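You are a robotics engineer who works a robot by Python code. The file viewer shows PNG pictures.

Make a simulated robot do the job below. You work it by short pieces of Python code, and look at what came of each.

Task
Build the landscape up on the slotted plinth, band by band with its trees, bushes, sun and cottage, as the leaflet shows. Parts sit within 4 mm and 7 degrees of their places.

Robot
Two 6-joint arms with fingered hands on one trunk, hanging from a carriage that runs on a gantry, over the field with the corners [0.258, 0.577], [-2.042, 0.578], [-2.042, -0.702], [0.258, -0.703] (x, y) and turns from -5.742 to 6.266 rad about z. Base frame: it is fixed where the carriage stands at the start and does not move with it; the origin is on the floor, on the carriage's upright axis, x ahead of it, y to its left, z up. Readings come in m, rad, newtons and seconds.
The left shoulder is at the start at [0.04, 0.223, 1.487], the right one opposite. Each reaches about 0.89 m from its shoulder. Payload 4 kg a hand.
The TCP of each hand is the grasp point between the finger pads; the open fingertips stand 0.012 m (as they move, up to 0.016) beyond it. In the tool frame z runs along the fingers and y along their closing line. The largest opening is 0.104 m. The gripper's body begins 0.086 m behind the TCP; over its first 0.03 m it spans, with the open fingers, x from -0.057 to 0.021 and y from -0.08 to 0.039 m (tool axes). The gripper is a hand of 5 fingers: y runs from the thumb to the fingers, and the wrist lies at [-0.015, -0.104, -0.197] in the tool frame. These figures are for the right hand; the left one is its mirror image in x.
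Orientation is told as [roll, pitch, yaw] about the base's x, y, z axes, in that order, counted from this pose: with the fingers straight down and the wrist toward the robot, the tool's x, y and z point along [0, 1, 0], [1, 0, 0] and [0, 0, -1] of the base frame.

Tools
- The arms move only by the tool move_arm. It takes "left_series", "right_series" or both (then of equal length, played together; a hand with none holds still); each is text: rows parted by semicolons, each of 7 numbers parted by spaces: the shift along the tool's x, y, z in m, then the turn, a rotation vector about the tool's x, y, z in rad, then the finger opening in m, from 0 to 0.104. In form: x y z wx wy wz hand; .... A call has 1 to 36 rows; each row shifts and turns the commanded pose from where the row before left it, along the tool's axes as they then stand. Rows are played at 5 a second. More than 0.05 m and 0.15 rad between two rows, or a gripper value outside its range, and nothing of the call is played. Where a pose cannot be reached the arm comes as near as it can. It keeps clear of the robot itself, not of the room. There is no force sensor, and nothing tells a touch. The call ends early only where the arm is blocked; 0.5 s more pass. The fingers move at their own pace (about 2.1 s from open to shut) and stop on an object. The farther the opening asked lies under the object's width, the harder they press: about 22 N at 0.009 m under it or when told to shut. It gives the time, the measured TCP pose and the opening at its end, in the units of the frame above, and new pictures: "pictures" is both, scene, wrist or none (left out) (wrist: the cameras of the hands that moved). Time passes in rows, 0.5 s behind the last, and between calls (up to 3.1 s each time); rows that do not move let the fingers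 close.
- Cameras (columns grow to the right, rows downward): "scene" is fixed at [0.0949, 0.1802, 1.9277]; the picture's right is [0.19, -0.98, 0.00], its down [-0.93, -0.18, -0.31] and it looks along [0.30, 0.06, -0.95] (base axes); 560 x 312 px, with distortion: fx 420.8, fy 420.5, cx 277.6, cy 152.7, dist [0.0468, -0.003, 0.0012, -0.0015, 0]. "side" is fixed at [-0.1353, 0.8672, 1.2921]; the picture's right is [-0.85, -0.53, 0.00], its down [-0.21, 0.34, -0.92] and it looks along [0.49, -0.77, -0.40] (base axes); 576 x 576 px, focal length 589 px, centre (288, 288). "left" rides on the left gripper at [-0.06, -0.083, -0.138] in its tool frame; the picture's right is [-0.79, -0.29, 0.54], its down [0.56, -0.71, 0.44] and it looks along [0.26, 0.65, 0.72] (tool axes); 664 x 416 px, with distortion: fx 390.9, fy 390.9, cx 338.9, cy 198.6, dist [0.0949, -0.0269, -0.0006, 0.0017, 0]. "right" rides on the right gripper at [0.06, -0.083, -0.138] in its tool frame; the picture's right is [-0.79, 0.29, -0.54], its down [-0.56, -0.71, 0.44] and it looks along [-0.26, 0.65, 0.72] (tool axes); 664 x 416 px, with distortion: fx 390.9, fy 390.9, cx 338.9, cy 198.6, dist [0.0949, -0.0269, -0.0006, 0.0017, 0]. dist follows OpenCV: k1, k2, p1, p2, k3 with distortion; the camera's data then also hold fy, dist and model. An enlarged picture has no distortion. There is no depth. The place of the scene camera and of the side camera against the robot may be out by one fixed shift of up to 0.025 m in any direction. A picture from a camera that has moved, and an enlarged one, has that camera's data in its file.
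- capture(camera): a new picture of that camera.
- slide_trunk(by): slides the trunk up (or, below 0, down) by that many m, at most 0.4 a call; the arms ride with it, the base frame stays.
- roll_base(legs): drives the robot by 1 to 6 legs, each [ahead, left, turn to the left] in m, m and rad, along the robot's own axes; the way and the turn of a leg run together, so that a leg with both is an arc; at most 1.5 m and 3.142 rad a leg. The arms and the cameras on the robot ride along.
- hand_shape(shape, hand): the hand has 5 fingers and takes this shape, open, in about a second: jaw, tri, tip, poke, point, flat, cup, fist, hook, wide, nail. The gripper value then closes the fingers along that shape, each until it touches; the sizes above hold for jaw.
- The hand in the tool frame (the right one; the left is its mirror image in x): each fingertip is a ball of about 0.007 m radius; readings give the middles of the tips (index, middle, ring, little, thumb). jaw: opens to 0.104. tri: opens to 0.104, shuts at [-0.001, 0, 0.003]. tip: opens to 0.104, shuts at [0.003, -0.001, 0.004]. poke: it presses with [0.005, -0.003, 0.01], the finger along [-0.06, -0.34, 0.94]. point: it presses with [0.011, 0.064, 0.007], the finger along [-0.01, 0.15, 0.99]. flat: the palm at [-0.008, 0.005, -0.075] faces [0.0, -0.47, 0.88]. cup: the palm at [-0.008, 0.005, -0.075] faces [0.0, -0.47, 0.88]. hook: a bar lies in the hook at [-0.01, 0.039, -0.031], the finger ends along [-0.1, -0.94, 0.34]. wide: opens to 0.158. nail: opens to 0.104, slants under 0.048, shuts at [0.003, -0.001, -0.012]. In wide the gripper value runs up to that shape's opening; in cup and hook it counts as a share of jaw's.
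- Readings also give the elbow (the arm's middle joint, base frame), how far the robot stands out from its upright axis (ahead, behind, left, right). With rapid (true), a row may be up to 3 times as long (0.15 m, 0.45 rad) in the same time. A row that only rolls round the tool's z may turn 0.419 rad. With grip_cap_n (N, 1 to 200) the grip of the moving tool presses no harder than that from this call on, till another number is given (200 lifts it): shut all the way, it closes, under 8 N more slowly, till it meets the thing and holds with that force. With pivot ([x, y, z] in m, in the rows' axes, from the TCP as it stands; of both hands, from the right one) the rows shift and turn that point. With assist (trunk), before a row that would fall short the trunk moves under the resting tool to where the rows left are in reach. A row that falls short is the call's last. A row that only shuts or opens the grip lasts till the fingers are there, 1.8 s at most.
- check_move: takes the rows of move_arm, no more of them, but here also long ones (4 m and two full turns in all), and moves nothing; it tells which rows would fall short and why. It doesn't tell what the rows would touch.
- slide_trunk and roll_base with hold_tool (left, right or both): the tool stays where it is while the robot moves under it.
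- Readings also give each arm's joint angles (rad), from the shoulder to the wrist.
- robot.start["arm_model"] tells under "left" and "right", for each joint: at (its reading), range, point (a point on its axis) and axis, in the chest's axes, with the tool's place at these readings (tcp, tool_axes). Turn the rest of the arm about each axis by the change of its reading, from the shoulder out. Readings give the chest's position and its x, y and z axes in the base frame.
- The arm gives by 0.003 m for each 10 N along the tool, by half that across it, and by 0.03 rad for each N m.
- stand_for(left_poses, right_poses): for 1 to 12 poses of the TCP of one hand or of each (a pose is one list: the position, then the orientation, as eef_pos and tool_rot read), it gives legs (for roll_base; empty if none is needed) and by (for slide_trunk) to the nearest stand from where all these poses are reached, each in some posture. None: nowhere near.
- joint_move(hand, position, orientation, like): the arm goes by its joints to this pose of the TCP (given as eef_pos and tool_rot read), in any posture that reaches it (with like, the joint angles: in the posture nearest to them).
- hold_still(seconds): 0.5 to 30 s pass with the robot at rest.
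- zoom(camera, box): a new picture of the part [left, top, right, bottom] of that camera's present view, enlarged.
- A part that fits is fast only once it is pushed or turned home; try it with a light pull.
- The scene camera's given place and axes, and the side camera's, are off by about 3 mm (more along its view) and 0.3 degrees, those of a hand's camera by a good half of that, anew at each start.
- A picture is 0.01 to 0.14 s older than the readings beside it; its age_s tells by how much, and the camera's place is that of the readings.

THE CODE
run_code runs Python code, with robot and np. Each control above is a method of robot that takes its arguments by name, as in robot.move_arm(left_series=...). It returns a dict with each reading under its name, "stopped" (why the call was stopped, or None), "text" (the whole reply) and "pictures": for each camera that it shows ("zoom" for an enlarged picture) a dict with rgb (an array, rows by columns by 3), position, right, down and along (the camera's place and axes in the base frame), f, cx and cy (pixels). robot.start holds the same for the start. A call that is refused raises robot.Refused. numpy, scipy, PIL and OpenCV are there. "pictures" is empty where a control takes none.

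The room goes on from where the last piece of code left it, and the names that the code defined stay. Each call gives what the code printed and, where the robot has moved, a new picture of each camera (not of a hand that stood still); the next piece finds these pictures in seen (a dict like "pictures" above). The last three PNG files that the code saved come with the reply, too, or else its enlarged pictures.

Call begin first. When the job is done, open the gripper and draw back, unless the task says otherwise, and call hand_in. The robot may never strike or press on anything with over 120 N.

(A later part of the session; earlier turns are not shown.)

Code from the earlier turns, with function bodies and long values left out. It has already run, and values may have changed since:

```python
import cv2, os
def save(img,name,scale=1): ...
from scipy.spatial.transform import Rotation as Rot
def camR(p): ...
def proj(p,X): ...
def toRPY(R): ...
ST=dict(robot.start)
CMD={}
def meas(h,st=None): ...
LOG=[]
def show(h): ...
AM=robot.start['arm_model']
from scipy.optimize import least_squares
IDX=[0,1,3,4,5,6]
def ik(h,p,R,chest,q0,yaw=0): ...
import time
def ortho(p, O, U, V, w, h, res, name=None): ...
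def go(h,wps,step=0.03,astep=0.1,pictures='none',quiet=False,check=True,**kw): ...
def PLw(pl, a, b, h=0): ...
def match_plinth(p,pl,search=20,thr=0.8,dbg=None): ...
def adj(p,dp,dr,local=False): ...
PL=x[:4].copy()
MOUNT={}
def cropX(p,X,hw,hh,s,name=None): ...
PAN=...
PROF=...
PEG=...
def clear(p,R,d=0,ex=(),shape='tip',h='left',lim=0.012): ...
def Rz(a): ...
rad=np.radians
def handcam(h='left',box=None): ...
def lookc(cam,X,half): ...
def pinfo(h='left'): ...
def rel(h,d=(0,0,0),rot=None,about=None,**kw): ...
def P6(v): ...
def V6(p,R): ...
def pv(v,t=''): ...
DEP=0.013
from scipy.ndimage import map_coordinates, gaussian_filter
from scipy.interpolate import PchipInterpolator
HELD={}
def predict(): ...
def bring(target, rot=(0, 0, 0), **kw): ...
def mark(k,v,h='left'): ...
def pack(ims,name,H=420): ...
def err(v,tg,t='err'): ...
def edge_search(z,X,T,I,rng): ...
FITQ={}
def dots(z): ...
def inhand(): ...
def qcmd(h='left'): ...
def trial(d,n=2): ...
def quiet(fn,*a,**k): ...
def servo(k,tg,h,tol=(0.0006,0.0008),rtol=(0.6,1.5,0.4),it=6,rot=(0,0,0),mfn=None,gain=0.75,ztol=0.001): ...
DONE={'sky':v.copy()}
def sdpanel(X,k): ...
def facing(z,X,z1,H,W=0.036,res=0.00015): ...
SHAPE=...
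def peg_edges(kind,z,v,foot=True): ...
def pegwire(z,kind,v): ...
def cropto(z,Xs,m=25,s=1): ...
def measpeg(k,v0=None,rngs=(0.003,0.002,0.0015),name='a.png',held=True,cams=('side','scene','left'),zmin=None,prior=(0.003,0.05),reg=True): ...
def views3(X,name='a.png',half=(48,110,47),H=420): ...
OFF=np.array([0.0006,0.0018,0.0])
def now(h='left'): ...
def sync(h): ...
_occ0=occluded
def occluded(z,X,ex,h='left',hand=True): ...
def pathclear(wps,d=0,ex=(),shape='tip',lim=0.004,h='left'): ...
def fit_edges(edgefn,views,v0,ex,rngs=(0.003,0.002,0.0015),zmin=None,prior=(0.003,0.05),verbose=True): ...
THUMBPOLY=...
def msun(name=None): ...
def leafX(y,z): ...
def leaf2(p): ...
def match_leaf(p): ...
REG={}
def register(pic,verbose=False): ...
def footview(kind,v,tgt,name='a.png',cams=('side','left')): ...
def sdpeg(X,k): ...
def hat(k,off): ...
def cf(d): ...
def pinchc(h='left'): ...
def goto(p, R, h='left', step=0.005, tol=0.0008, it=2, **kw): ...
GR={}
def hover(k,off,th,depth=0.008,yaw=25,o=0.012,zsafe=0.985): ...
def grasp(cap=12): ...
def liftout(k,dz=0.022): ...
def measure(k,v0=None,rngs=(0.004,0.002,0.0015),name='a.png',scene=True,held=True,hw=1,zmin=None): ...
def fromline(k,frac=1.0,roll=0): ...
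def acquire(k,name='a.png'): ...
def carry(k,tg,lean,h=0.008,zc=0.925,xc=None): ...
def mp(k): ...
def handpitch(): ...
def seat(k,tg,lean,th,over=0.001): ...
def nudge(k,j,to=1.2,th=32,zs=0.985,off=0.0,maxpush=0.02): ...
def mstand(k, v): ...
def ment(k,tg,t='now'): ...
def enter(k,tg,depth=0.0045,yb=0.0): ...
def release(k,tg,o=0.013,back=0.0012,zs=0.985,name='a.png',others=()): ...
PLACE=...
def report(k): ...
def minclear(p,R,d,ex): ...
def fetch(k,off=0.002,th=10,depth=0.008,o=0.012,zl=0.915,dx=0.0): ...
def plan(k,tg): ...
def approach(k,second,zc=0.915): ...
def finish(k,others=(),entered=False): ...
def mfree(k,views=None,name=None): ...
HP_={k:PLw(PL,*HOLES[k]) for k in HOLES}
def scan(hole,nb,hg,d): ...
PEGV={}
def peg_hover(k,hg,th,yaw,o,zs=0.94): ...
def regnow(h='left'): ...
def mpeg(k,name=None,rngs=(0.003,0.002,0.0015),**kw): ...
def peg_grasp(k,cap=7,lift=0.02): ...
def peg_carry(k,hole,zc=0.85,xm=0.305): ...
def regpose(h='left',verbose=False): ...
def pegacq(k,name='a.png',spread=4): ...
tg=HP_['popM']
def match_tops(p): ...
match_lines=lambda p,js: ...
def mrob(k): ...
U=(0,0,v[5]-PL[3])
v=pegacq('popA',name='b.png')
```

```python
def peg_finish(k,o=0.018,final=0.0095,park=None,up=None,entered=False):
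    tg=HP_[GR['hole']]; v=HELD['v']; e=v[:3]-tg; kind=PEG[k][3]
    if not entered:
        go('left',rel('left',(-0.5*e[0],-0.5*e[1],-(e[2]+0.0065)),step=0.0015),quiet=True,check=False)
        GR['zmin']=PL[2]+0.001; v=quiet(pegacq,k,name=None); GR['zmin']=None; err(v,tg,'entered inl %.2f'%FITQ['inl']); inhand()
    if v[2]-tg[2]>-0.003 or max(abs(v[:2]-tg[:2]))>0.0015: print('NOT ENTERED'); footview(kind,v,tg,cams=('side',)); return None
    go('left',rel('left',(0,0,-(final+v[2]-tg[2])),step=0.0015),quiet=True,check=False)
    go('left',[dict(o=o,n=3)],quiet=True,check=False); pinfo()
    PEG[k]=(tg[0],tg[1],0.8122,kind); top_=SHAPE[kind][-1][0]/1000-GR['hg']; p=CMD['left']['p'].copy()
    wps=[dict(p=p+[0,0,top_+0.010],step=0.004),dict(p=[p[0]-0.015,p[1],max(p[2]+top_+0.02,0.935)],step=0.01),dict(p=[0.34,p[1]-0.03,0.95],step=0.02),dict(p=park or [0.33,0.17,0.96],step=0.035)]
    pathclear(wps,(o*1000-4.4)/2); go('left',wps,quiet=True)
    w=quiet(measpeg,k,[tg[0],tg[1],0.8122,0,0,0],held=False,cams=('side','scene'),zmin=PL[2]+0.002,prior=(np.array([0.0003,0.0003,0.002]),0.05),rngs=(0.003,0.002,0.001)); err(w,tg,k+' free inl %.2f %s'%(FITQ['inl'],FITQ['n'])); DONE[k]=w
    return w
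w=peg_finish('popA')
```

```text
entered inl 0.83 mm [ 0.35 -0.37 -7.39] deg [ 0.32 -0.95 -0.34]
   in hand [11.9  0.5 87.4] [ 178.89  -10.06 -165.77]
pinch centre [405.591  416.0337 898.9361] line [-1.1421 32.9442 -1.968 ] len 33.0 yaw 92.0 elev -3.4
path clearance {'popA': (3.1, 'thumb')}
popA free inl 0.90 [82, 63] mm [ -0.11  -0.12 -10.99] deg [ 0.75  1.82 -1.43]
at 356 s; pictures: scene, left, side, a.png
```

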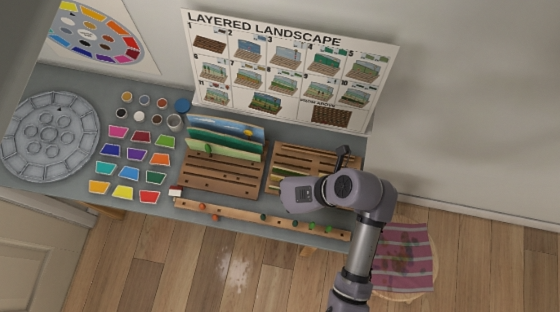

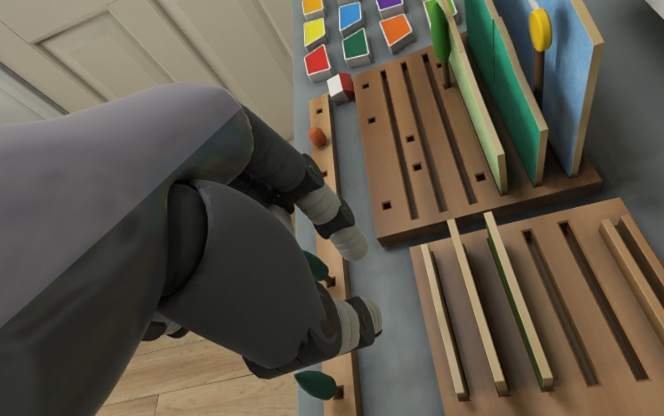

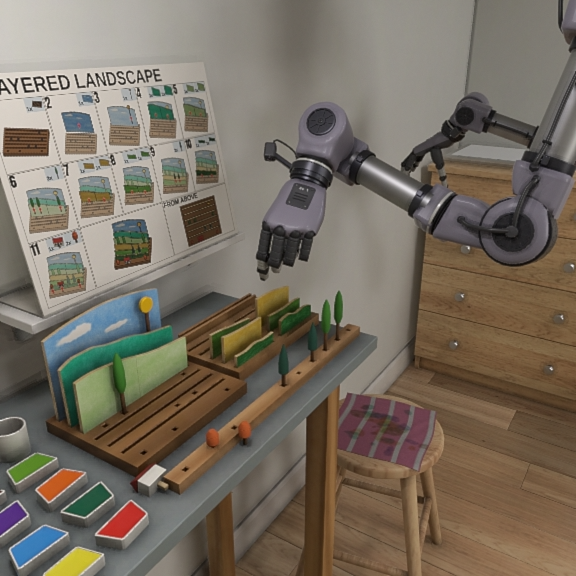

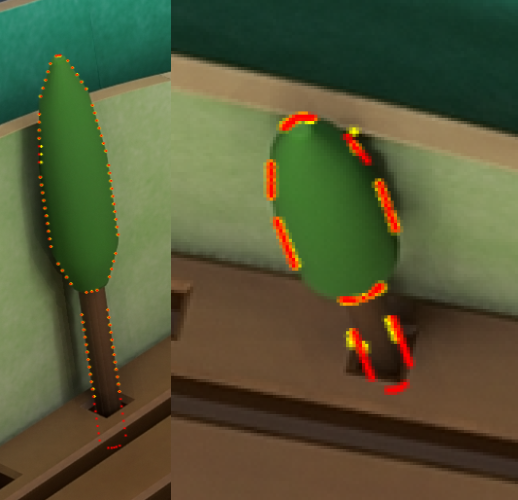

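```python
def peg_grasp(k,cap=7,lift=0.02):
    mark(k,PEGV[k]); go('left',[dict(o=0.0,n=3)],grip_cap_n=cap,quiet=True); pinfo()
    go('left',rel('left',(0,0,lift),step=0.003),quiet=True)
    v=pegacq(k,name='b.png')
    if FITQ['inl']<0.7 or v[2]<PEGV[k][2]+lift-0.005: raise RuntimeError('check the grasp')
    return v
def peg_carry(k,hole,zc=0.85,xm=0.305,xa=0.014):
    tg=HP_[hole]; v=HELD['v']; U=(0,0,v[5])
    wps=[bring([v[0],v[1],zc],v[3:],step=0.01),bring([xm,v[1],zc],U,step=0.02),bring([xm+0.01,tg[1],zc],U,step=0.025),bring([tg[0]-xa,tg[1],zc],U,step=0.02),bring(tg+[-0.003,0,0.008],U,step=0.005),dict(n=3)]
    w=pathclear(wps+[bring(tg+[0,0,-0.007],U)],3,ex=[k])
    if w and min(a for a,_ in w.values())<0: raise RuntimeError('path')
    go('left',wps,quiet=True); v=pegacq(k,name=None); err(v,tg)
    U=(0,0,v[5]-PL[3])
    v=servo(k,tg,0.005,mfn=mrob(k),rot=U,rtol=(1,1,90),tol=(0.0008,0.0008)); v=servo(k,tg,0.0016,mfn=mrob(k),rot=U,rtol=(1.3,1.3,90),tol=(0.0004,0.0004),it=8)
    footview(PEG[k][3],v,tg,cams=('side',)); GR['hole']=hole; return v
peg_hover('popB',0.085,10,102,0.022); v=peg_grasp('popB'); v=peg_carry('popB','popL')
```

```text
path clearance {}
at err mm [-0.  -0.6  0.2]
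at err mm [ 0.  -0.3 -0.6]
pinch centre [265.8605 111.6529 891.7272] line [-0.9376 37.6646 -2.496 ] len 37.8 yaw 91.4 elev -3.8
want [264.9068 112.3989 892.6985]
pinch centre [264.3448 111.0046 891.9905] line [ 1.6877 23.17   -0.0315] len 23.2 yaw 85.8 elev -0.1
reg 7 0 0 [-0.8  1.3  0.2 -1.6 -0.3  0.9] med mm 0.08
edges [72, 58] inliers 67% med 0.19 mm
popB foot mm [265.09 110.87 826.61] rot deg (x,y,z) [-0.14 -0.45 -0.09]
   in hand [11.9  2.7 86.9] [ 179.71   -9.81 -167.74]
Traceback (most recent call last):
  File "code95", line 16, in <module>
    peg_hover('popB',0.085,10,102,0.022); v=peg_grasp('popB'); v=peg_carry('popB','popL')
                                            ~~~~~~~~~^^^^^^^^
  File "code95", line 5, in peg_grasp
    if FITQ['inl']<0.7 or v[2]<PEGV[k][2]+lift-0.005: raise RuntimeError('check the grasp')
                                                      ^^^^^^^^^^^^^^^^^^^^^^^^^^^^^^^^^^^^^
RuntimeError: check the grasp
at 365 s; pictures: scene, left, side, b.png
```

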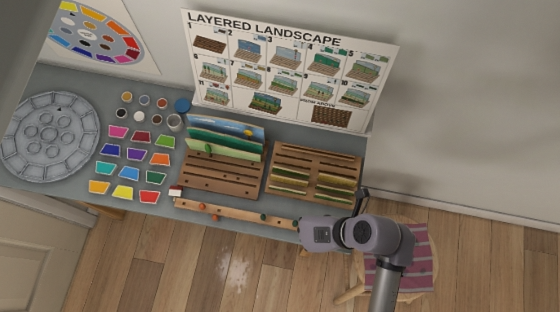

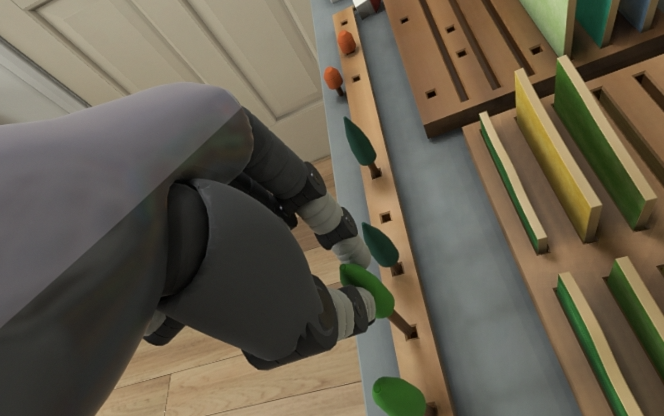

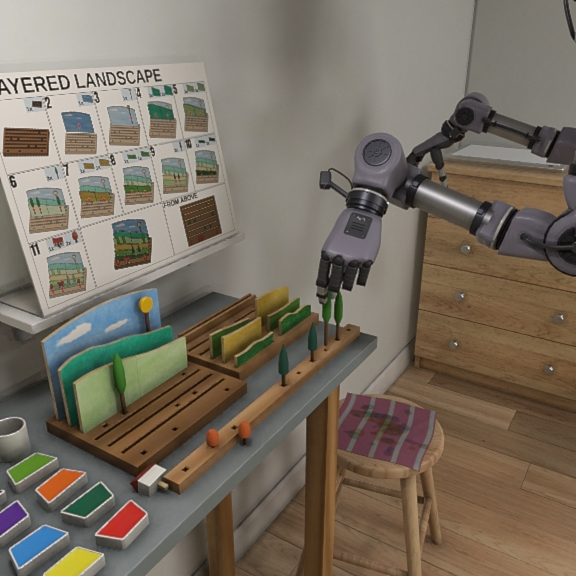

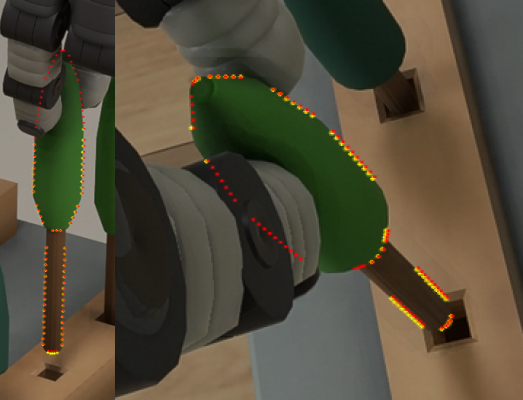

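```python
v=peg_carry('popB','popL'); print(cf(clear(*now(),3,ex=['popB'])))
```

```text
path clearance {'L2': (2.5, 'index')}
reg 0 0 14 [-1.8  0.2  0.8 -0.   0.6 -0.6] med mm 0.05
edges [66, 39] inliers 82% med 0.07 mm
popB foot mm [401.08 449.93 833.97] rot deg (x,y,z) [-0.31  0.56 -0.9 ]
   in hand [13.9  3.1 84.4] [ 179.31  -10.2  -166.96]
err mm [-4.85 -0.06 11.17] deg [-0.31  0.56 -1.05]
  servo mm [-1.9   1.09  6.11] deg [ 0.06  1.3  -1.23] inl 0.85
  servo mm [-1.73  0.44  3.16] deg [ 0.37  0.68 -1.25] inl 0.84
  servo mm [ 1.01 -0.13  3.12] deg [-0.06  0.12 -1.25] inl 0.80
  servo mm [-1.16  1.77  5.37] deg [ 1.17  0.58 -0.91] inl 0.81
  servo mm [ 3.13 -1.66  5.19] deg [-0.55 -0.31 -0.89] inl 0.95
  servo mm [-1.96  0.8   6.09] deg [-0.16  0.19 -0.98] inl 0.87
not converged
  servo mm [-1.59  0.8   2.3 ] deg [-0.11  0.05 -0.97] inl 0.83
  servo mm [-3.34  2.26  0.88] deg [ 1.33  2.54 -0.92] inl 0.81
  servo mm [-1.43  0.63  1.08] deg [ 0.93  1.98 -1.13] inl 0.88
  servo mm [ 0.96 -1.32  1.38] deg [ 0.54 -0.36 -1.09] inl 0.92
  servo mm [ 4.52 -2.08  1.92] deg [-0.62 -2.78 -1.15] inl 0.89
  servo mm [ 3.49 -6.26  2.34] deg [-6.43 -4.6  -1.02] inl 0.92
  servo mm [-2.43 -1.53  2.59] deg [-1.62  2.9  -1.37] inl 0.95
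  servo mm [ 2.46 -5.04  1.52] deg [-4.08 -3.   -1.16] inl 0.94
not converged
{'L2': (5.0, 'thumb'), 'popA': (5.0, 'thumb')}
at 382 s; pictures: scene, left, side, a.png
```

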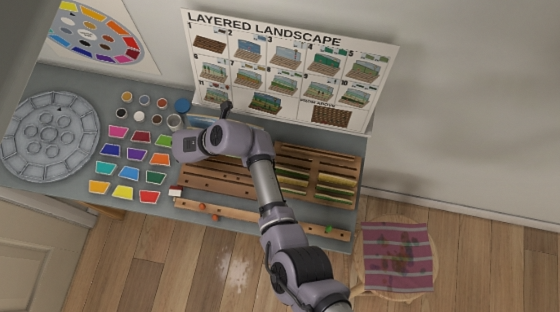

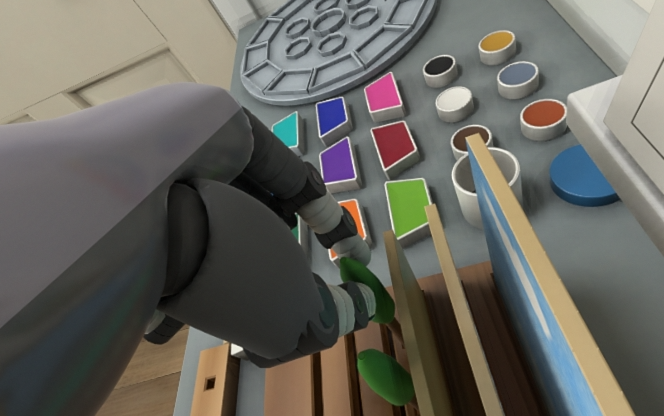

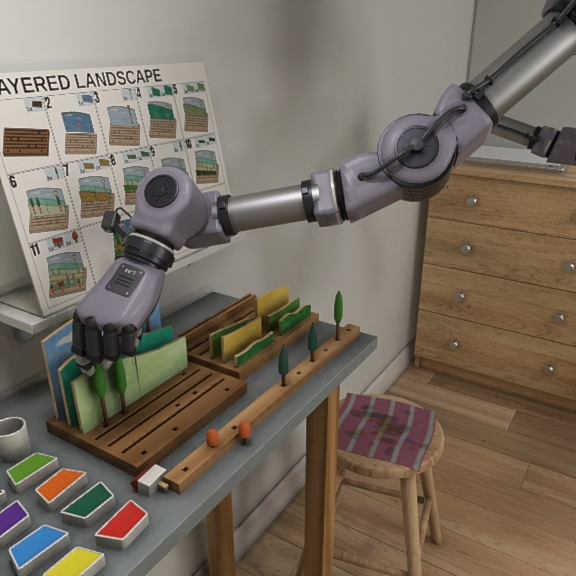

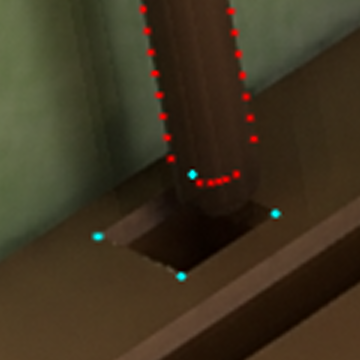

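```python
print(ST['left_joint angles']); pinfo(); print(ST['left_fingertips'][0],ST['left_fingertips'][4])
go('left',[rel('left',(-0.002,0,0.006),n=3),dict(n=2)]); pinfo()
tg=HP_['popL']; v=pegacq('popB',name=None); err(v,tg); z1,z2=FITQ['views']; p,R=P6(v)
def br(z,g=0.6): q=dict(z); q['rgb']=(255*(z['rgb']/255.)**g).astype(np.uint8); return q
pack([cropto(pegwire(br(z),'pop',v),[p,p+R@[0,0,0.1]],70,2) for z in(z1,z2)],'a.png',700)
```

```text
[0.555, 0.609, 0.0, 0.691, -0.187, -1.091, 1.625]
pinch centre [408.4762 447.5147 908.0399] line [ 0.9954 22.4741 -1.4364] len 22.5 yaw 87.5 elev -3.7
[-0.0053, 0.0107, 0.0053] [-0.0003, -0.011, 0.0018]
left t=383.0 pos [0.4017 0.4458 0.9153] rpy [-0.202 -0.044  1.778] open 0.0068 | meas-cmd mm [ 0.  -1.1 -0.5] mrad [ 0.6 -0.3 -4.9]
pinch centre [406.0997 448.3349 912.7307] line [ 0.9683 22.4746 -1.4468] len 22.5 yaw 87.5 elev -3.7
reg 0 0 12 [-1.8  0.1  0.2  0.1 -0.1 -0.3] med mm 0.04
edges [65, 31] inliers 92% med 0.07 mm
popB foot mm [406.72 446.16 827.95] rot deg (x,y,z) [-2.84 -2.43 -0.92]
   in hand [14.  -6.2 86.5] [ 172.08   -8.29 -167.13]
err mm [ 0.79 -3.83  5.15] deg [-2.84 -2.43 -1.07]
at 383 s; pictures: scene, left, side, a.png
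```

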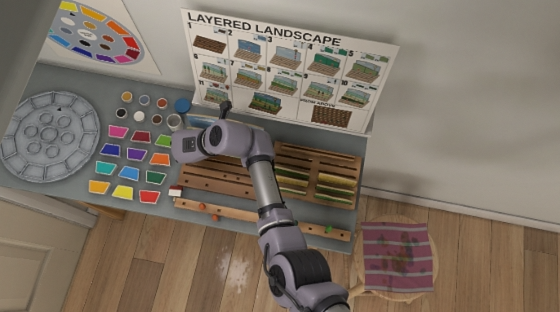

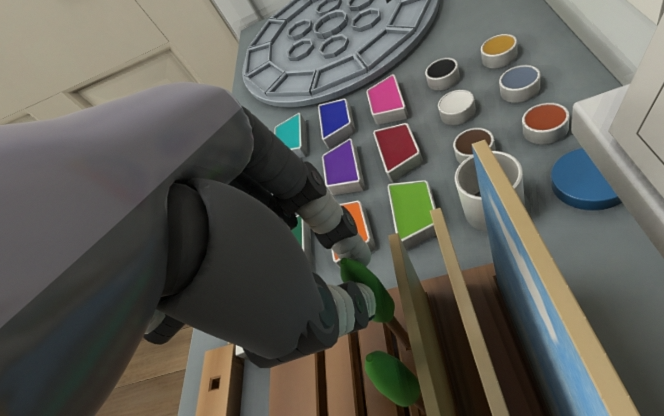

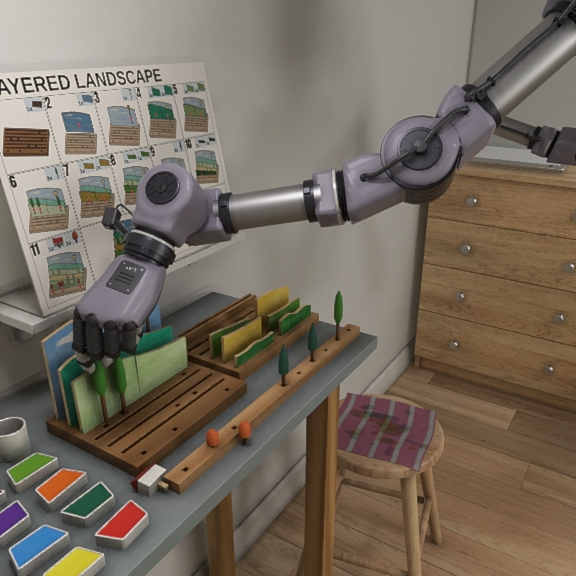

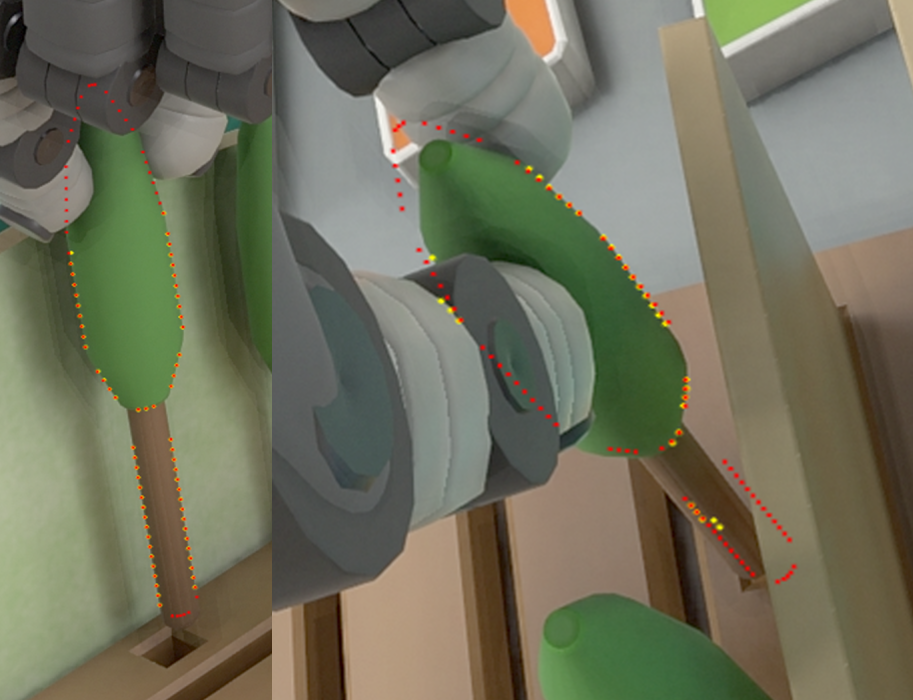

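```python
def prep(z):
    z['f32']=gaussian_filter((255*(z['rgb']/255.)**0.55).astype(np.float32),(0.7,0.7,0))*1.25; return z
def score(edgefn,views,v,ex,zmin=None,tol=0.35):
    p,R=P6(v); good=[];tot=[]
    for z in views:
        Xl,Tl,Il=edgefn(z,v); X=p+Xl@R.T; keep=~occluded(z,X,ex,HELD.get('h','left'))
        if zmin is not None: keep&=X[:,2]>zmin
        if keep.sum()<1: good.append(0);tot.append(0); continue
        tgt,n,ppm,ok=edge_search(z,X[keep],Tl[keep]@R.T,Il[keep]@R.T,0.0008); r=((proj(z,X[keep])-tgt)*n).sum(1)/ppm*1000
        good.append(int((ok&(abs(r)<tol)).sum())); tot.append(int(keep.sum()))
    return good,tot
def pegacq(k,name='a.png',full=False,extra=()):
    kind=PEG[k][3]; v0=predict(); p,R=P6(v0); Hh=SHAPE[kind][-1][0]/1000; mid=p+R@[0,0,Hh/2]; c=p+R@[0,0,GR['hg']]
    views=[lookc('side',mid,48),register(handcam('left',[290,215,560,385]),True)]; views[1]['w']=1 if views[1]['reg']>=3 else 0.4
    views+=[lookc(e_,mid,47) for e_ in extra]
    for z in views: prep(z)
    fn=lambda z,v:peg_edges(kind,z,v); best=None; d=c-views[0]['position']; d/=np.linalg.norm(d); ax=np.cross(d,[0,0,1]); ax/=np.linalg.norm(ax); ax2=np.cross(ax,[0,0,1])
    starts=[(0,0,0),(0,3,0),(0,-3,0),(2,0,0),(-2,0,0),(2,4,0),(-2,-4,0),(2,-4,0),(-2,4,0),(0,0,4),(0,0,-4),(4,0,0),(-4,0,0),(0,7,0),(0,-7,0)]
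    for i,(s_,t1,t2) in enumerate(starts):
        Q=Rot.from_rotvec(ax*rad(t1)+ax2*rad(t2)).as_matrix()@R; w0=V6(c+d*s_/1000-Q@[0,0,GR['hg']],Q)
        try: w=fit_edges(fn,views,w0,[k],(0.003,0.0018,0.001),verbose=False,zmin=GR.get('zmin'))
        except Exception: continue
        g,t=score(fn,views,w,[k],GR.get('zmin')); s=sum(g)/sum(t)
        if best is None or s>best[0]: best=(s,w,g,t)
        if not full and i>=4 and best[0]>0.72: break
    v=best[1]; fit_edges(fn,views,v,[k],(0.001,),verbose=False,zmin=GR.get('zmin')); FITQ['inl']=best[0]; print('score',best[2],best[3]); pv(v,k); mark(k,v); inhand(); p,R=P6(v)
    if name: pack([cropto(pegwire(br(z,0.7),kind,v),[p,p+R@[0,0,Hh]],60,1.5) for z in views],name,520)
    return v
t0=time.time(); v=pegacq('popB',full=True); err(v,tg); print(time.time()-t0)
```

```text
score [63, 26] [71, 37]
popB foot mm [405.88 446.81 827.92] rot deg (x,y,z) [-2.11 -1.54 -1.01]
   in hand [14.7 -5.4 86.4] [ 172.77   -9.16 -166.96]
err mm [-0.05 -3.18  5.12] deg [-2.11 -1.54 -1.16]
9.12214207649231
at 383 s; pictures: a.png
```

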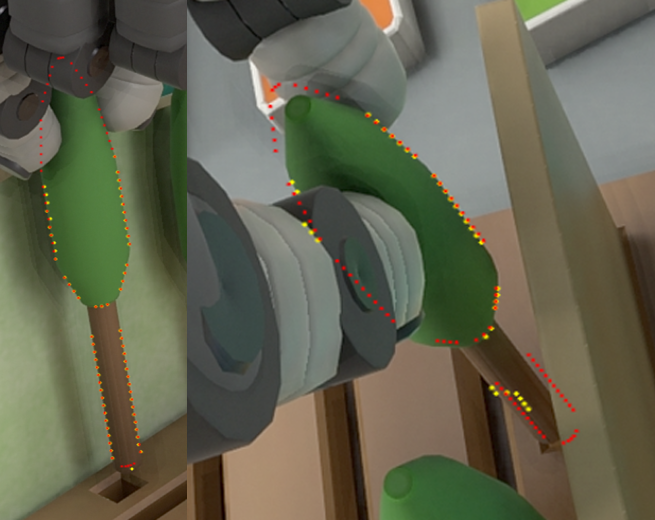

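```python
POLY_ALL=THUMBPOLY.copy()
def thumbpoly():
    dy=max(0,(-ST['left_fingertips'][4][1]-0.011)*1000)*1.9
    return np.array([(0,125),(150,85),(240,90),(300,200),(318,272+dy),(340,281+dy),(366,281+dy),(378+dy*0.4,296+dy),(379+dy*0.4,320+dy),(360,338+dy),(335,356+dy),(260,385),(240,416),(0,416)],np.float32)
def occluded(z,X,ex,h='left',hand=True):
    if z.get('nohand'): return _occ0(z,X,ex,h,False)
    if z['cam']==h:
        occ=_occ0(z,X,ex,h,False); c=(X-z['position'])@camR(z); uv=c[:,:2]/c[:,2:]*390.9+[338.4,198.1]
        poly=thumbpoly() if (HELD.get('k') in ex and HELD.get('k') in PEG) else POLY_ALL
        return occ|np.array([cv2.pointPolygonTest(poly,(float(u),float(w)),False)>0 for u,w in uv])
    return _occ0(z,X,ex,h,hand)
v=pegacq('popB',full=True); err(v,tg)
```

```text
score [55, 41] [73, 50]
popB foot mm [404.58 447.84 827.2 ] rot deg (x,y,z) [-0.76 -0.1  -0.98]
   in hand [15.9 -4.2 86.9] [ 174.11  -10.6  -166.86]
err mm [-1.34 -2.15  4.4 ] deg [-0.76 -0.1  -1.12]
at 383 s; pictures: a.png
```

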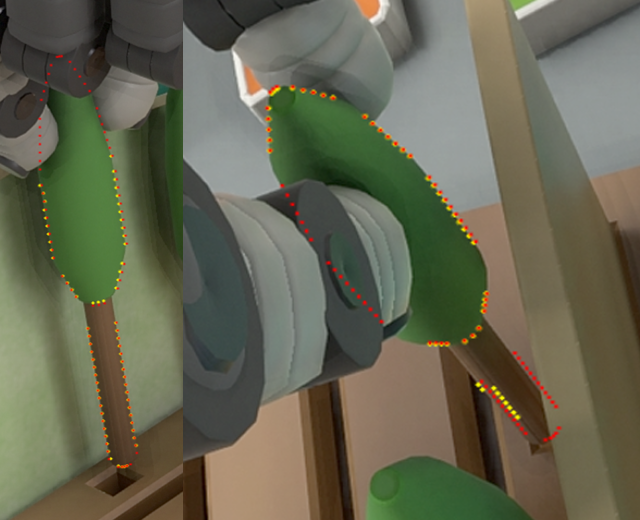

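```python
U=(0,0,v[5]-PL[3])
v=servo('popB',tg,0.004,mfn=mrob('popB'),rot=U,rtol=(3,3,90),tol=(0.0007,0.0007),gain=0.7,it=4); inhand()
v=servo('popB',tg,0.0018,mfn=mrob('popB'),rot=U,rtol=(3,3,90),tol=(0.0005,0.0005),it=5,gain=0.7); v=pegacq('popB',name='b.png'); err(v,tg); footview('pop',v,tg,cams=('side',)); GR['hole']='popL'
```

```text
servo mm [-0.95 -0.34  1.7 ] deg [-0.94 -0.28 -1.01] inl 0.78
  servo mm [-0.72  0.16  5.78] deg [-0.62 -0.05 -0.98] inl 0.84
  servo mm [-0.72  0.7   1.67] deg [-1.13 -0.56 -0.88] inl 0.75
  servo mm [ 0.88 -0.27  4.41] deg [-1.29 -0.9  -0.95] inl 0.81
not converged
   in hand [16.8 -3.9 89.4] [ 173.6    -9.87 -167.15]
  servo mm [1.21 2.16 3.37] deg [ 1.65 -0.79 -0.82] inl 0.81
  servo mm [1.55 1.03 3.67] deg [ 1.97 -1.11 -0.8 ] inl 0.73
  servo mm [-1.5   1.38 -0.78] deg [ 1.75 -0.53 -0.91] inl 0.80
  servo mm [-0.04 -1.27  3.06] deg [ 2.91  0.86 -0.88] inl 0.73
  servo mm [-0.83 -0.38  2.8 ] deg [ 3.16  1.21 -0.97] inl 0.72
not converged
score [65, 15] [71, 37]
popB foot mm [404.96 449.73 825.58] rot deg (x,y,z) [ 3.31  1.42 -0.9 ]
   in hand [15.3 -0.4 86.9] [ 178.21  -12.1  -166.84]
err mm [-0.97 -0.26  2.78] deg [ 3.31  1.42 -1.04]
at 389 s; pictures: scene, side, b.png, a.png
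```

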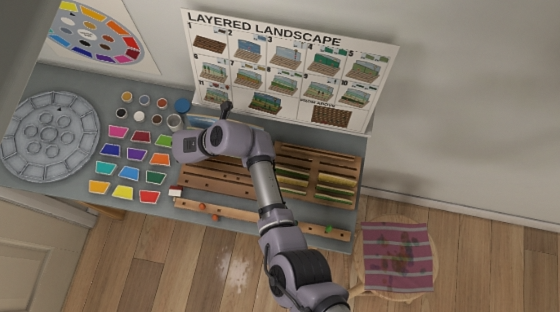

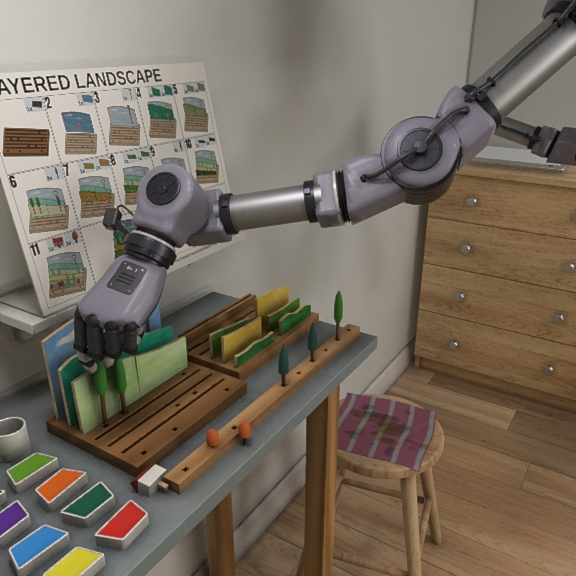

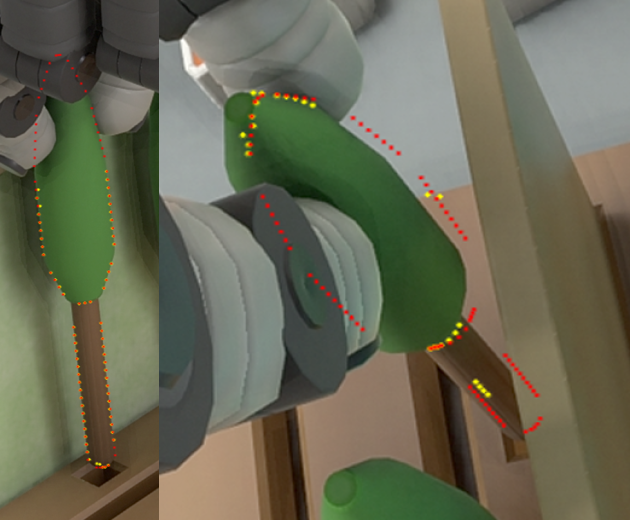

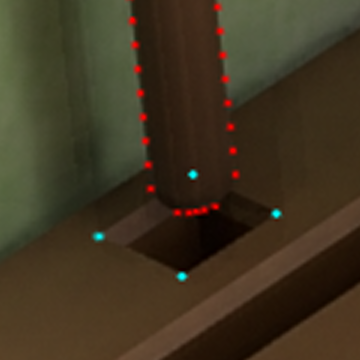

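```python
for l in LOG[-10:]: print(np.round(l[2]*1000,1),np.round((l[4]+OFF-l[2])*1000,1),np.round(Rot.from_matrix(l[5]@l[3].T).as_rotvec()*1000))
print(ST['chest position'],ST['left_joint angles']); pinfo()
for k in('L2','R1','sky'): w=mstand(k,DONE[k]); print(k,np.degrees(DONE[k][4]),np.degrees(w[4]),FITQ['n'])
REG.clear(); q,n=regpose('left',True)
im=handcam('left',[330,100,664,416]); a=register(im); im2=a['rgb'].copy()
for X,u1,n_ in match_tops(handcam('left')):
    u,w=proj(a,X)[0]; cv2.circle(im2,(int(u),int(w)),2,(255,0,0),-1)
save(im2,'a.png')
```

```text
[401.7 446.9 915.8] [ 0.6  0.7 -0.5] [ 1. -0. -5.]
[402.6 448.4 915.5] [ 1.1  0.8 -0.3] [ 1. -0. -3.]
[403.3 448.7 917.1] [0.4 2.3 0.2] [ 1. -1. -5.]
[403.8 448.7 915.9] [-0.2  0.6 -0.2] [ 1. -0. -3.]
[404.3 448.2 917.5] [ 0.5  1.4 -0.8] [ 1. -1. -5.]
[403.7 448.2 915.7] [1.5 1.1 0.2] [ 1. -0. -3.]
[402.8 446.7 914.6] [3.2 1.6 0.5] [ 1. -1. -5.]
[401.7 445.9 913.3] [-0.   0.9  0.6] [ 1. -0. -5.]
[402.8 445.  915.1] [0.3 0.7 0. ] [ 1. -0. -5.]
[402.8 445.9 914.2] [ 0.6  0.9 -1.1] [ 1. -1. -5.]
[-0.0852, -0.2894, 1.368] [0.534, 0.616, 0.0, 0.733, -0.171, -1.117, 1.623]
pinch centre [406.9894 445.1184 911.079 ] line [ 1.6336 21.8037  0.5476] len 21.9 yaw 85.7 elev 1.4
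L2 -0.08449540071152668 2.025686615026205 [32]
R1 1.4814052598137555 1.4319409071421072 [16]
sky 1.1023368779958451 1.1687321101582413 [3]
reg 0 0 12 [-2.1  0.2  0.8  0.1  0.3 -0.6] med mm 0.05
at 389 s; pictures: a.png
```

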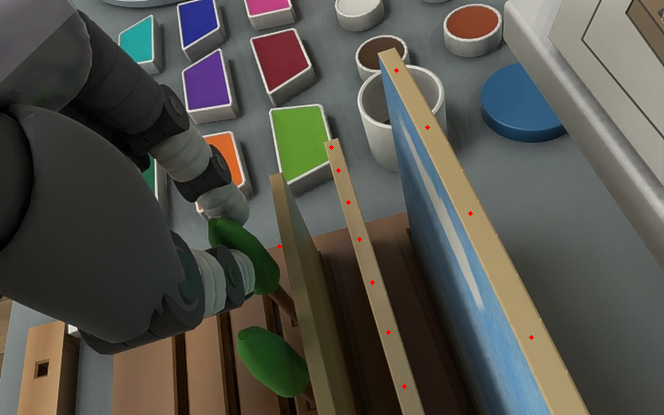

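```python
DONE['L2']=mstand('L2',DONE['L2']); PAN['L2']=(DONE['L2'][0]+0.002,PAN['L2'][1],PAN['L2'][2]); REG.clear()
def handpose(h='left'):
    q,n=regpose(h); t,Rm=MOUNT[h]; R=camR(q)@Rm.T; return q['position']-R@t,R
def sethold(k,v,h='left'):
    p,R=handpose(h); a,B=P6(v); HELD.update(k=k,t=R.T@(a-p),R=R.T@B,v=np.array(v),h=h)
def predict():
    p,R=handpose(HELD['h']); return V6(p+R@HELD['t'],R@HELD['R'])
def pegacq(k,name='a.png',full=False,extra=()):
    kind=PEG[k][3]; v0=predict(); p,R=P6(v0); Hh=SHAPE[kind][-1][0]/1000; mid=p+R@[0,0,Hh/2]; c=p+R@[0,0,GR['hg']]
    views=[lookc('side',mid,48),register(handcam('left',[290,215,560,385]),True)]; views[1]['w']=1
    views+=[lookc(e_,mid,47) for e_ in extra]
    for z in views: prep(z)
    fn=lambda z,v:peg_edges(kind,z,v); best=None; d=c-views[0]['position']; d/=np.linalg.norm(d); ax=np.cross(d,[0,0,1]); ax/=np.linalg.norm(ax); ax2=np.cross(ax,[0,0,1])
    starts=[(0,0,0),(0,3,0),(0,-3,0),(2,0,0),(-2,0,0),(2,4,0),(-2,-4,0),(2,-4,0),(-2,4,0),(0,0,4),(0,0,-4),(4,0,0),(-4,0,0),(4,4,0),(-4,4,0),(4,-4,0),(-4,-4,0),(0,7,0),(0,-7,0)]
    for i,(s_,t1,t2) in enumerate(starts):
        Q=Rot.from_rotvec(ax*rad(t1)+ax2*rad(t2)).as_matrix()@R; w0=V6(c+d*s_/1000-Q@[0,0,GR['hg']],Q)
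        try: w=fit_edges(fn,views,w0,[k],(0.003,0.0018,0.001),verbose=False,zmin=GR.get('zmin'))
        except Exception: continue
        g,t=score(fn,views,w,[k],GR.get('zmin')); fr=np.array(g)/np.maximum(t,1); s=fr[:2].mean()
        if best is None or s>best[0]: best=(s,w,g,t,fr)
        if not full and i>=2 and best[4][:2].min()>0.74: break
    v=best[1]; fit_edges(fn,views,v,[k],(0.001,),verbose=False,zmin=GR.get('zmin')); FITQ['inl']=best[4][:2].min(); print('score',best[2],best[3]); pv(v,k); mark(k,v); inhand(); p,R=P6(v)
    if name: pack([cropto(pegwire(br(z,0.7),kind,v),[p,p+R@[0,0,Hh]],60,1.5) for z in views],name,450)
    return v
v=pegacq('popB',full=True); err(v,tg)
```

```text
score [63, 25] [71, 57]
popB foot mm [403.34 450.9  827.66] rot deg (x,y,z) [ 2.36  0.17 -1.06]
   in hand [14.3  0.7 86. ] [ 177.26  -10.82 -166.83]
err mm [-2.58  0.92  4.86] deg [ 2.36  0.17 -1.21]
at 389 s; pictures: a.png
```

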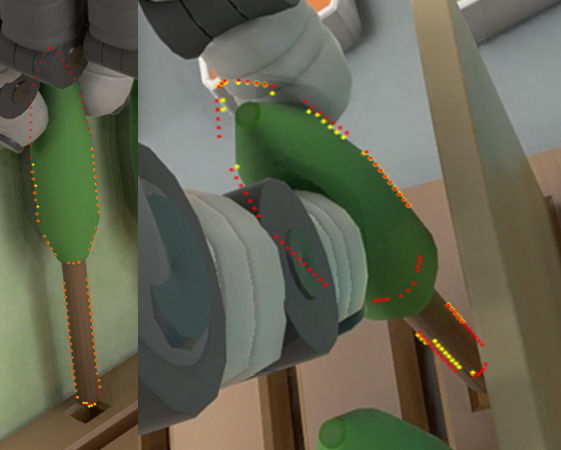

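```python
def match_ends(p):
    out=[]; H,W=p['rgb'].shape[:2]; z=dict(p); z.pop('f32',None)
    for k in DONE:
        if k not in PLACE: continue
        a,B=P6(DONE[k]); Wd=PAN[k][2]
        for sg,hh in((1,PROF[k][0]),(-1,PROF[k][-1])):
            if k!='sky' and (PLACE[k][1]==60)!=(sg==1): continue
            X=a+B@[0,sg*Wd/2,hh/1000+DEP]; uv=proj(p,X)[0]; c=(X-p['position'])@camR(p); d=p['position']-X
            if c[2]<0.03 or abs(c[0]/c[2])>1 or not(15<uv[0]<W-15 and 12<uv[1]<H-12) or sg*d[1]>0: continue
            if occluded(p,np.array([X+[0.004,0,0],X-[0.004,0,0]]),[k],p['cam']).any(): continue
            s=np.arange(-25,26)*0.0002; pr=0
            for dx in(-0.0006,0,0.0006):
                q=proj(p,X+np.outer(s,[0,sg,0])+[dx,0,0]); pr=pr+np.stack([map_coordinates(p['rgb'][...,ch].astype(float),[q[:,1],q[:,0]],order=1,mode='nearest') for ch in range(3)],-1)/3
            if not(pr[0,0]>pr[0,1]>pr[0,2] and pr[0,0]-pr[0,2]>25): continue
            dd=np.linalg.norm(pr-pr[:3].mean(0),axis=1); i=np.argmax(dd>22)
            if i<2: continue
            top_=dd[i:i+7].max(); i=np.argmax(dd>top_/2); e=s[i-1]+(top_/2-dd[i-1])/(dd[i]-dd[i-1])*0.0002
            Y=X+[0,sg*e,0]; u1=proj(p,Y)[0]; tt=proj(p,Y+[0.001,0,0])[0]-u1
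            out+=[(X,u1,np.array([-tt[1],tt[0]])/np.linalg.norm(tt))]*2
    return out
def regpose(h='left',verbose=False):
    key=(h,ST['time'])
    if key in REG: return REG[key]
    pic=handcam(h)
    o=[(PLw(PL,a,b),u) for a,b,u,_ in match_plinth(pic,PL,3.5,0.82)]
    o=[x_ for x_ in o if not occluded(pic,x_[0][None],[],h)[0]]; n1=len(o); o+=match_leaf(pic); n2=len(o)-n1
    ln=match_tops(pic); Fs=[(X,u,np.array(n)) for X,u in o for n in((1,0),(0,1))]+ln
    if len(Fs)<3:
        if verbose: print('no registration')
        REG[key]=(pic,0); return REG[key]
    p0,_=now(h); mk=lambda w: adj(pic,w[:3]+np.cross(w[3:],pic['position']-p0),w[3:]); w=np.zeros(6); en=[]
    for rnd in range(2):
        F_=Fs+en; X=np.array([a for a,_,_ in F_]); uv=np.array([u for _,u,_ in F_]); nn=np.array([n for _,_,n in F_]); ppm=pic['f']/np.linalg.norm(X-pic['position'],axis=1)/1000
        e=lambda w:((proj(mk(w),X)-uv)*nn).sum(1)/ppm
        for sg in(1.5,0.25):
            def f(w):
                r=e(w)/sg; return np.r_[w[:3]/0.0015,w[3:]/0.003,np.sign(r)*np.sqrt(np.log1p(r*r))*(2 if sg>1 else 1)]
            w=least_squares(f,w,x_scale=0.001).x
        if rnd==0:
            en=match_ends(mk(w))
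            if not en: break
    if verbose: print('reg',n1,n2,len(ln),len(en)//2,np.round(w*1000,1),'med mm %.2f'%np.median(abs(e(w))),np.round(e(w)[len(Fs)::2],2))
    REG[key]=(mk(w),len(F_)//2); return REG[key]
REG.clear(); regpose('left',True); mark('popB',np.array([0.4045,0.450,0.826,rad(2.7),rad(0.8),rad(-1)]))
v=pegacq('popB',full=True); err(v,tg)
```

```text
reg 0 0 16 3 [-2.1  0.4  0.9  0.4  0.7 -1. ] med mm 0.04 [ 0.07 -0.61  0.02]
score [64, 26] [71, 48]
popB foot mm [408.08 447.32 826.15] rot deg (x,y,z) [-0.19 -3.37 -1.11]
   in hand [10.8 -4.2 88. ] [ 174.74   -7.27 -167.12]
err mm [ 2.15 -2.67  3.35] deg [-0.19 -3.37 -1.25]
at 389 s; pictures: a.png
```

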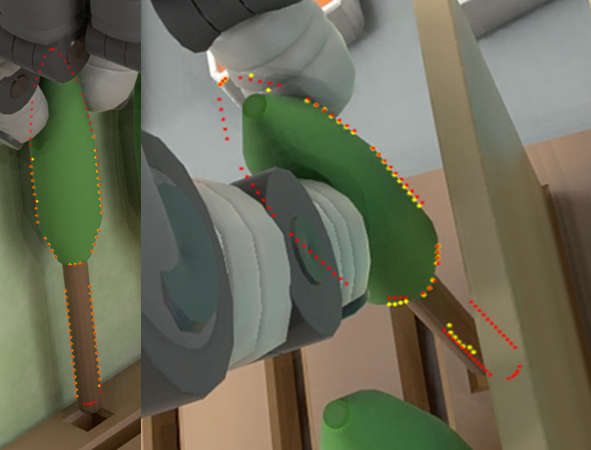

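```python
tg=HP_['popL']
z=lookc('side',tg+[0,0,0.004],48)
def markers(z,tg):
    im=z['rgb']=z['rgb'].copy()
    q=proj(z,[tg+[a*0.0044,b*0.0044,0] for a,b in((1,1),(1,-1),(-1,-1),(-1,1))]+[tg])
    for u,w in q: cv2.circle(im,(int(u*16),int(w*16)),12,(0,255,255),-1,cv2.LINE_AA,4)
    return z
z=markers(z,tg)
z2=lookc('side',tg+[0,0,0.05],48)
z3=lookc('scene',tg+[0,0,0.03],47)
pack([cropX(z,tg+[0,0,0.004],60,60,5), z2['rgb'], z3['rgb']],'a.png',600)
```

```text
at 389 s; pictures: none, as the robot has not moved
```

View /tmp/a.png

```text
The path /tmp/a.png does not exist. Please provide a valid path.
```

```python
import os; print(os.getcwd(), os.listdir('.'))
pack([cropX(z,tg+[0,0,0.004],60,60,5), z2['rgb']],'a.png',500)
```

```text
/workdir/runs/start0 ['now.json', '.link', '.new', 'a.png', '.mark', 'c.png', '.shown', 'printed.txt', 'pics', 'b.png', 'mos0.pkl']
at 389 s; pictures: a.png
```

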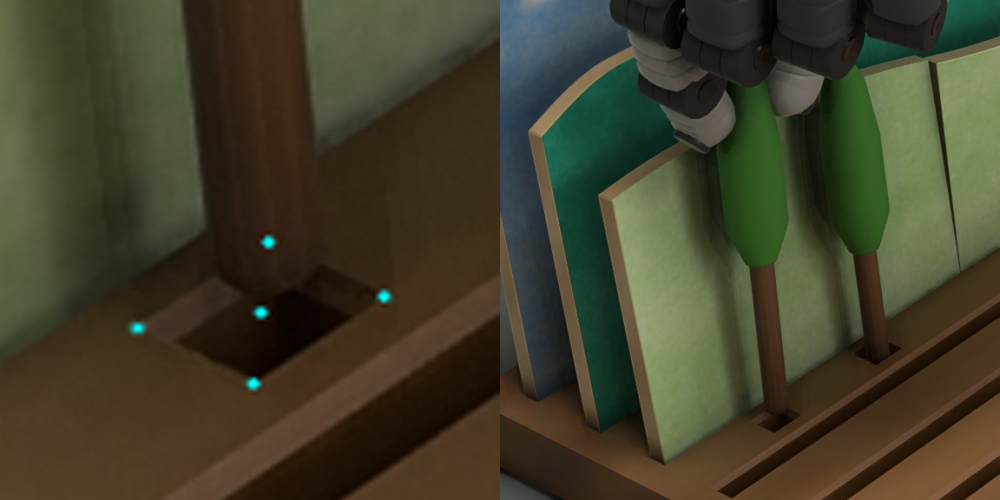

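```python
print(MOUNT, OFF)
save(np.zeros((8,8,3)),'c.png')
```

```text
{'left': (array([-0.0603, -0.084 , -0.1379]), array([[-0.7909,  0.5543,  0.2595],
       [-0.2831, -0.7072,  0.6478],
       [ 0.5426,  0.4389,  0.7162]]))} [0.0006 0.0018 0.    ]
at 389 s; pictures: c.png
```

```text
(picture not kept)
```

```python
print(ST.keys())
save(np.zeros((8,8,3)),'c.png')
```

```text
dict_keys(['stopped', 'text', 'time', 'left_eef_pos', 'left_tool_rot', 'left_opening', 'left_shape', 'left_fingertips', 'left_joint angles', 'left_elbow', 'right_eef_pos', 'right_tool_rot', 'right_opening', 'right_shape', 'right_fingertips', 'right_joint angles', 'right_elbow', 'trunk travel left (down, up)', 'robot x, y, heading', 'stands out', 'chest position', 'chest axes', 'pictures', 'arm_model', 'left hand out of reach, approached as far as the arm can', "left joints allow a turn about the tool's z of", 'cut short'])
at 389 s; pictures: c.png
```

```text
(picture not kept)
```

```python
s=robot.start; pic=s['pictures']['right']; p0_,R0_=meas('right',s)
MOUNT['right']=(R0_.T@(np.array(pic['position'])-p0_), R0_.T@camR(pic)); print(MOUNT['right'])
print(ST['right_eef_pos'],ST['right_tool_rot'],ST['right_joint angles'],ST['right_elbow'],ST['chest position'],ST['left_elbow'],ST['left_joint angles'])
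print(AM['right']['range'],IDX)
def campose(C,X,roll,h='right'):
    t,Rm=MOUNT[h]; a=np.array(X)-C; a/=np.linalg.norm(a); r=np.cross(a,[0,0,1]); r/=np.linalg.norm(r); d=np.cross(a,r)
    Rc=np.c_[r,d,a]@Rz(rad(roll)); R=Rc@Rm.T; return np.array(C)-R@t,R
ch=np.array(ST['chest position']); q0=np.array(ST['right_joint angles'])
for C in ([0.2,0.15,1.02],[0.18,0.10,1.05],[0.15,0.05,1.08],[0.25,0.05,1.08]):
  for roll in (120,150,180,210,240):
    p,R=campose(np.array(C),[0.41,0.42,0.83],roll); q,e,m,sv=ik('right',p,R,ch,q0)
    print(C,roll,np.round(p,3),np.round(np.degrees(toRPY(R))),np.round(q,2),'err %.4f marg %.2f'%(e,m))
save(np.zeros((8,8,3)),'c.png')
```

```text
(array([ 0.0606, -0.0848, -0.1379]), array([[-0.788 , -0.5596, -0.2568],
       [ 0.2901, -0.7053,  0.6468],
       [-0.543 ,  0.4352,  0.7182]]))
[0.3999, -0.6749, 0.9234] [0.0, -0.001, -0.003] [0.005, 0.424, 0.0, 1.878, 0.36, -1.215, 0.133] [-0.0155, -0.6518, 1.0522] [-0.0852, -0.2894, 1.368] [0.1249, 0.1324, 1.1434] [0.534, 0.616, 0.0, 0.733, -0.171, -1.117, 1.623]
[[-1.15192, 2.96706], [-0.40143, 2.56563], [0.0, 0.0], [0.03491, 2.51327], [-2.86234, 2.86234], [-2.00713, 2.00713], [-3.00197, 3.00197]] [0, 1, 3, 4, 5, 6]
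[0.2, 0.15, 1.02] 120 [0.274 0.292 0.955] [118.  57.  -8.] [ 0.52 -0.4   0.    0.03  2.07 -0.98 -0.31] err 0.3497 marg 0.00
[0.2, 0.15, 1.02] 150 [0.288 0.288 0.965] [168.  77.  25.] [ 0.54 -0.4   0.    0.03  2.03 -0.97  0.2 ] err 0.3657 marg 0.00
[0.2, 0.15, 1.02] 180 [0.303 0.278 0.968] [-95.  69. 105.] [ 0.7  -0.4   0.    0.61  1.17 -1.4  -3.  ] err 0.4756 marg 0.00
[0.2, 0.15, 1.02] 210 [0.315 0.266 0.962] [-68.  46. 113.] [ 0.75 -0.4   0.    0.39  1.3  -1.26 -3.  ] err 0.4215 marg 0.00
[0.2, 0.15, 1.02] 240 [0.32  0.254 0.951] [-52.  24. 108.] [ 0.79 -0.4   0.    0.17  1.5  -1.15 -3.  ] err 0.3751 marg 0.00
[0.18, 0.1, 1.05] 120 [0.249 0.244 0.984] [118.  57.  -6.] [ 0.51 -0.4   0.    0.03  2.06 -1.05 -0.32] err 0.3164 marg 0.00
[0.18, 0.1, 1.05] 150 [0.263 0.241 0.994] [168.  77.  27.] [ 0.52 -0.4   0.    0.03  2.04 -1.04  0.18] err 0.3349 marg 0.00
[0.18, 0.1, 1.05] 180 [0.278 0.232 0.997] [-95.  69. 107.] [ 0.55 -0.4   0.    0.03  1.97 -1.04  0.8 ] err 0.3472 marg 0.00
[0.18, 0.1, 1.05] 210 [0.29  0.22  0.992] [-68.  46. 115.] [ 0.74 -0.4   0.    0.45  1.28 -1.34 -3.  ] err 0.3984 marg 0.00
[0.18, 0.1, 1.05] 240 [0.296 0.208 0.98 ] [-51.  24. 110.] [ 0.84 -0.4   0.    0.12  1.49 -1.21 -3.  ] err 0.3516 marg 0.00
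[0.15, 0.05, 1.08] 120 [0.217 0.195 1.015] [118.  57.  -5.] [ 0.47 -0.4   0.    0.03  2.08 -1.14 -0.36] err 0.2912 marg 0.00
[0.15, 0.05, 1.08] 150 [0.232 0.192 1.025] [168.  77.  28.] [ 0.48 -0.4   0.    0.03  2.07 -1.12  0.11] err 0.3123 marg 0.00
[0.15, 0.05, 1.08] 180 [0.247 0.183 1.028] [-95.  68. 107.] [ 0.51 -0.4   0.    0.03  2.02 -1.12  0.7 ] err 0.3277 marg 0.00
[0.15, 0.05, 1.08] 210 [0.259 0.171 1.023] [-68.  46. 115.] [ 0.64 -0.4   0.    0.65  1.25 -1.46 -3.  ] err 0.3837 marg 0.00
[0.15, 0.05, 1.08] 240 [0.265 0.159 1.011] [-52.  24. 111.] [ 0.91 -0.4   0.    0.03  1.48 -1.26 -3.  ] err 0.3371 marg 0.00
[0.25, 0.05, 1.08] 120 [0.285 0.203 1.007] [113.  59.   3.] [ 0.64 -0.4   0.    0.03  1.93 -1.04 -0.11] err 0.2753 marg 0.00
[0.25, 0.05, 1.08] 150 [0.3   0.203 1.017] [161.  80.  33.] [ 0.66 -0.4   0.    0.03  1.9  -1.03  0.39] err 0.2962 marg 0.00
[0.25, 0.05, 1.08] 180 [0.317 0.198 1.02 ] [-89.  70. 125.] [ 0.7  -0.4   0.    0.03  1.82 -1.04  1.03] err 0.3114 marg 0.00
[0.25, 0.05, 1.08] 210 [0.331 0.188 1.015] [-65.  47. 130.] [ 0.84 -0.4   0.    0.48  1.22 -1.41 -3.  ] err 0.3567 marg 0.00
[0.25, 0.05, 1.08] 240 [0.339 0.177 1.003] [-49.  25. 123.] [ 0.97 -0.4   0.    0.11  1.4  -1.26 -3.  ] err 0.3144 marg 0.00
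at 389 s; pictures: c.png
```

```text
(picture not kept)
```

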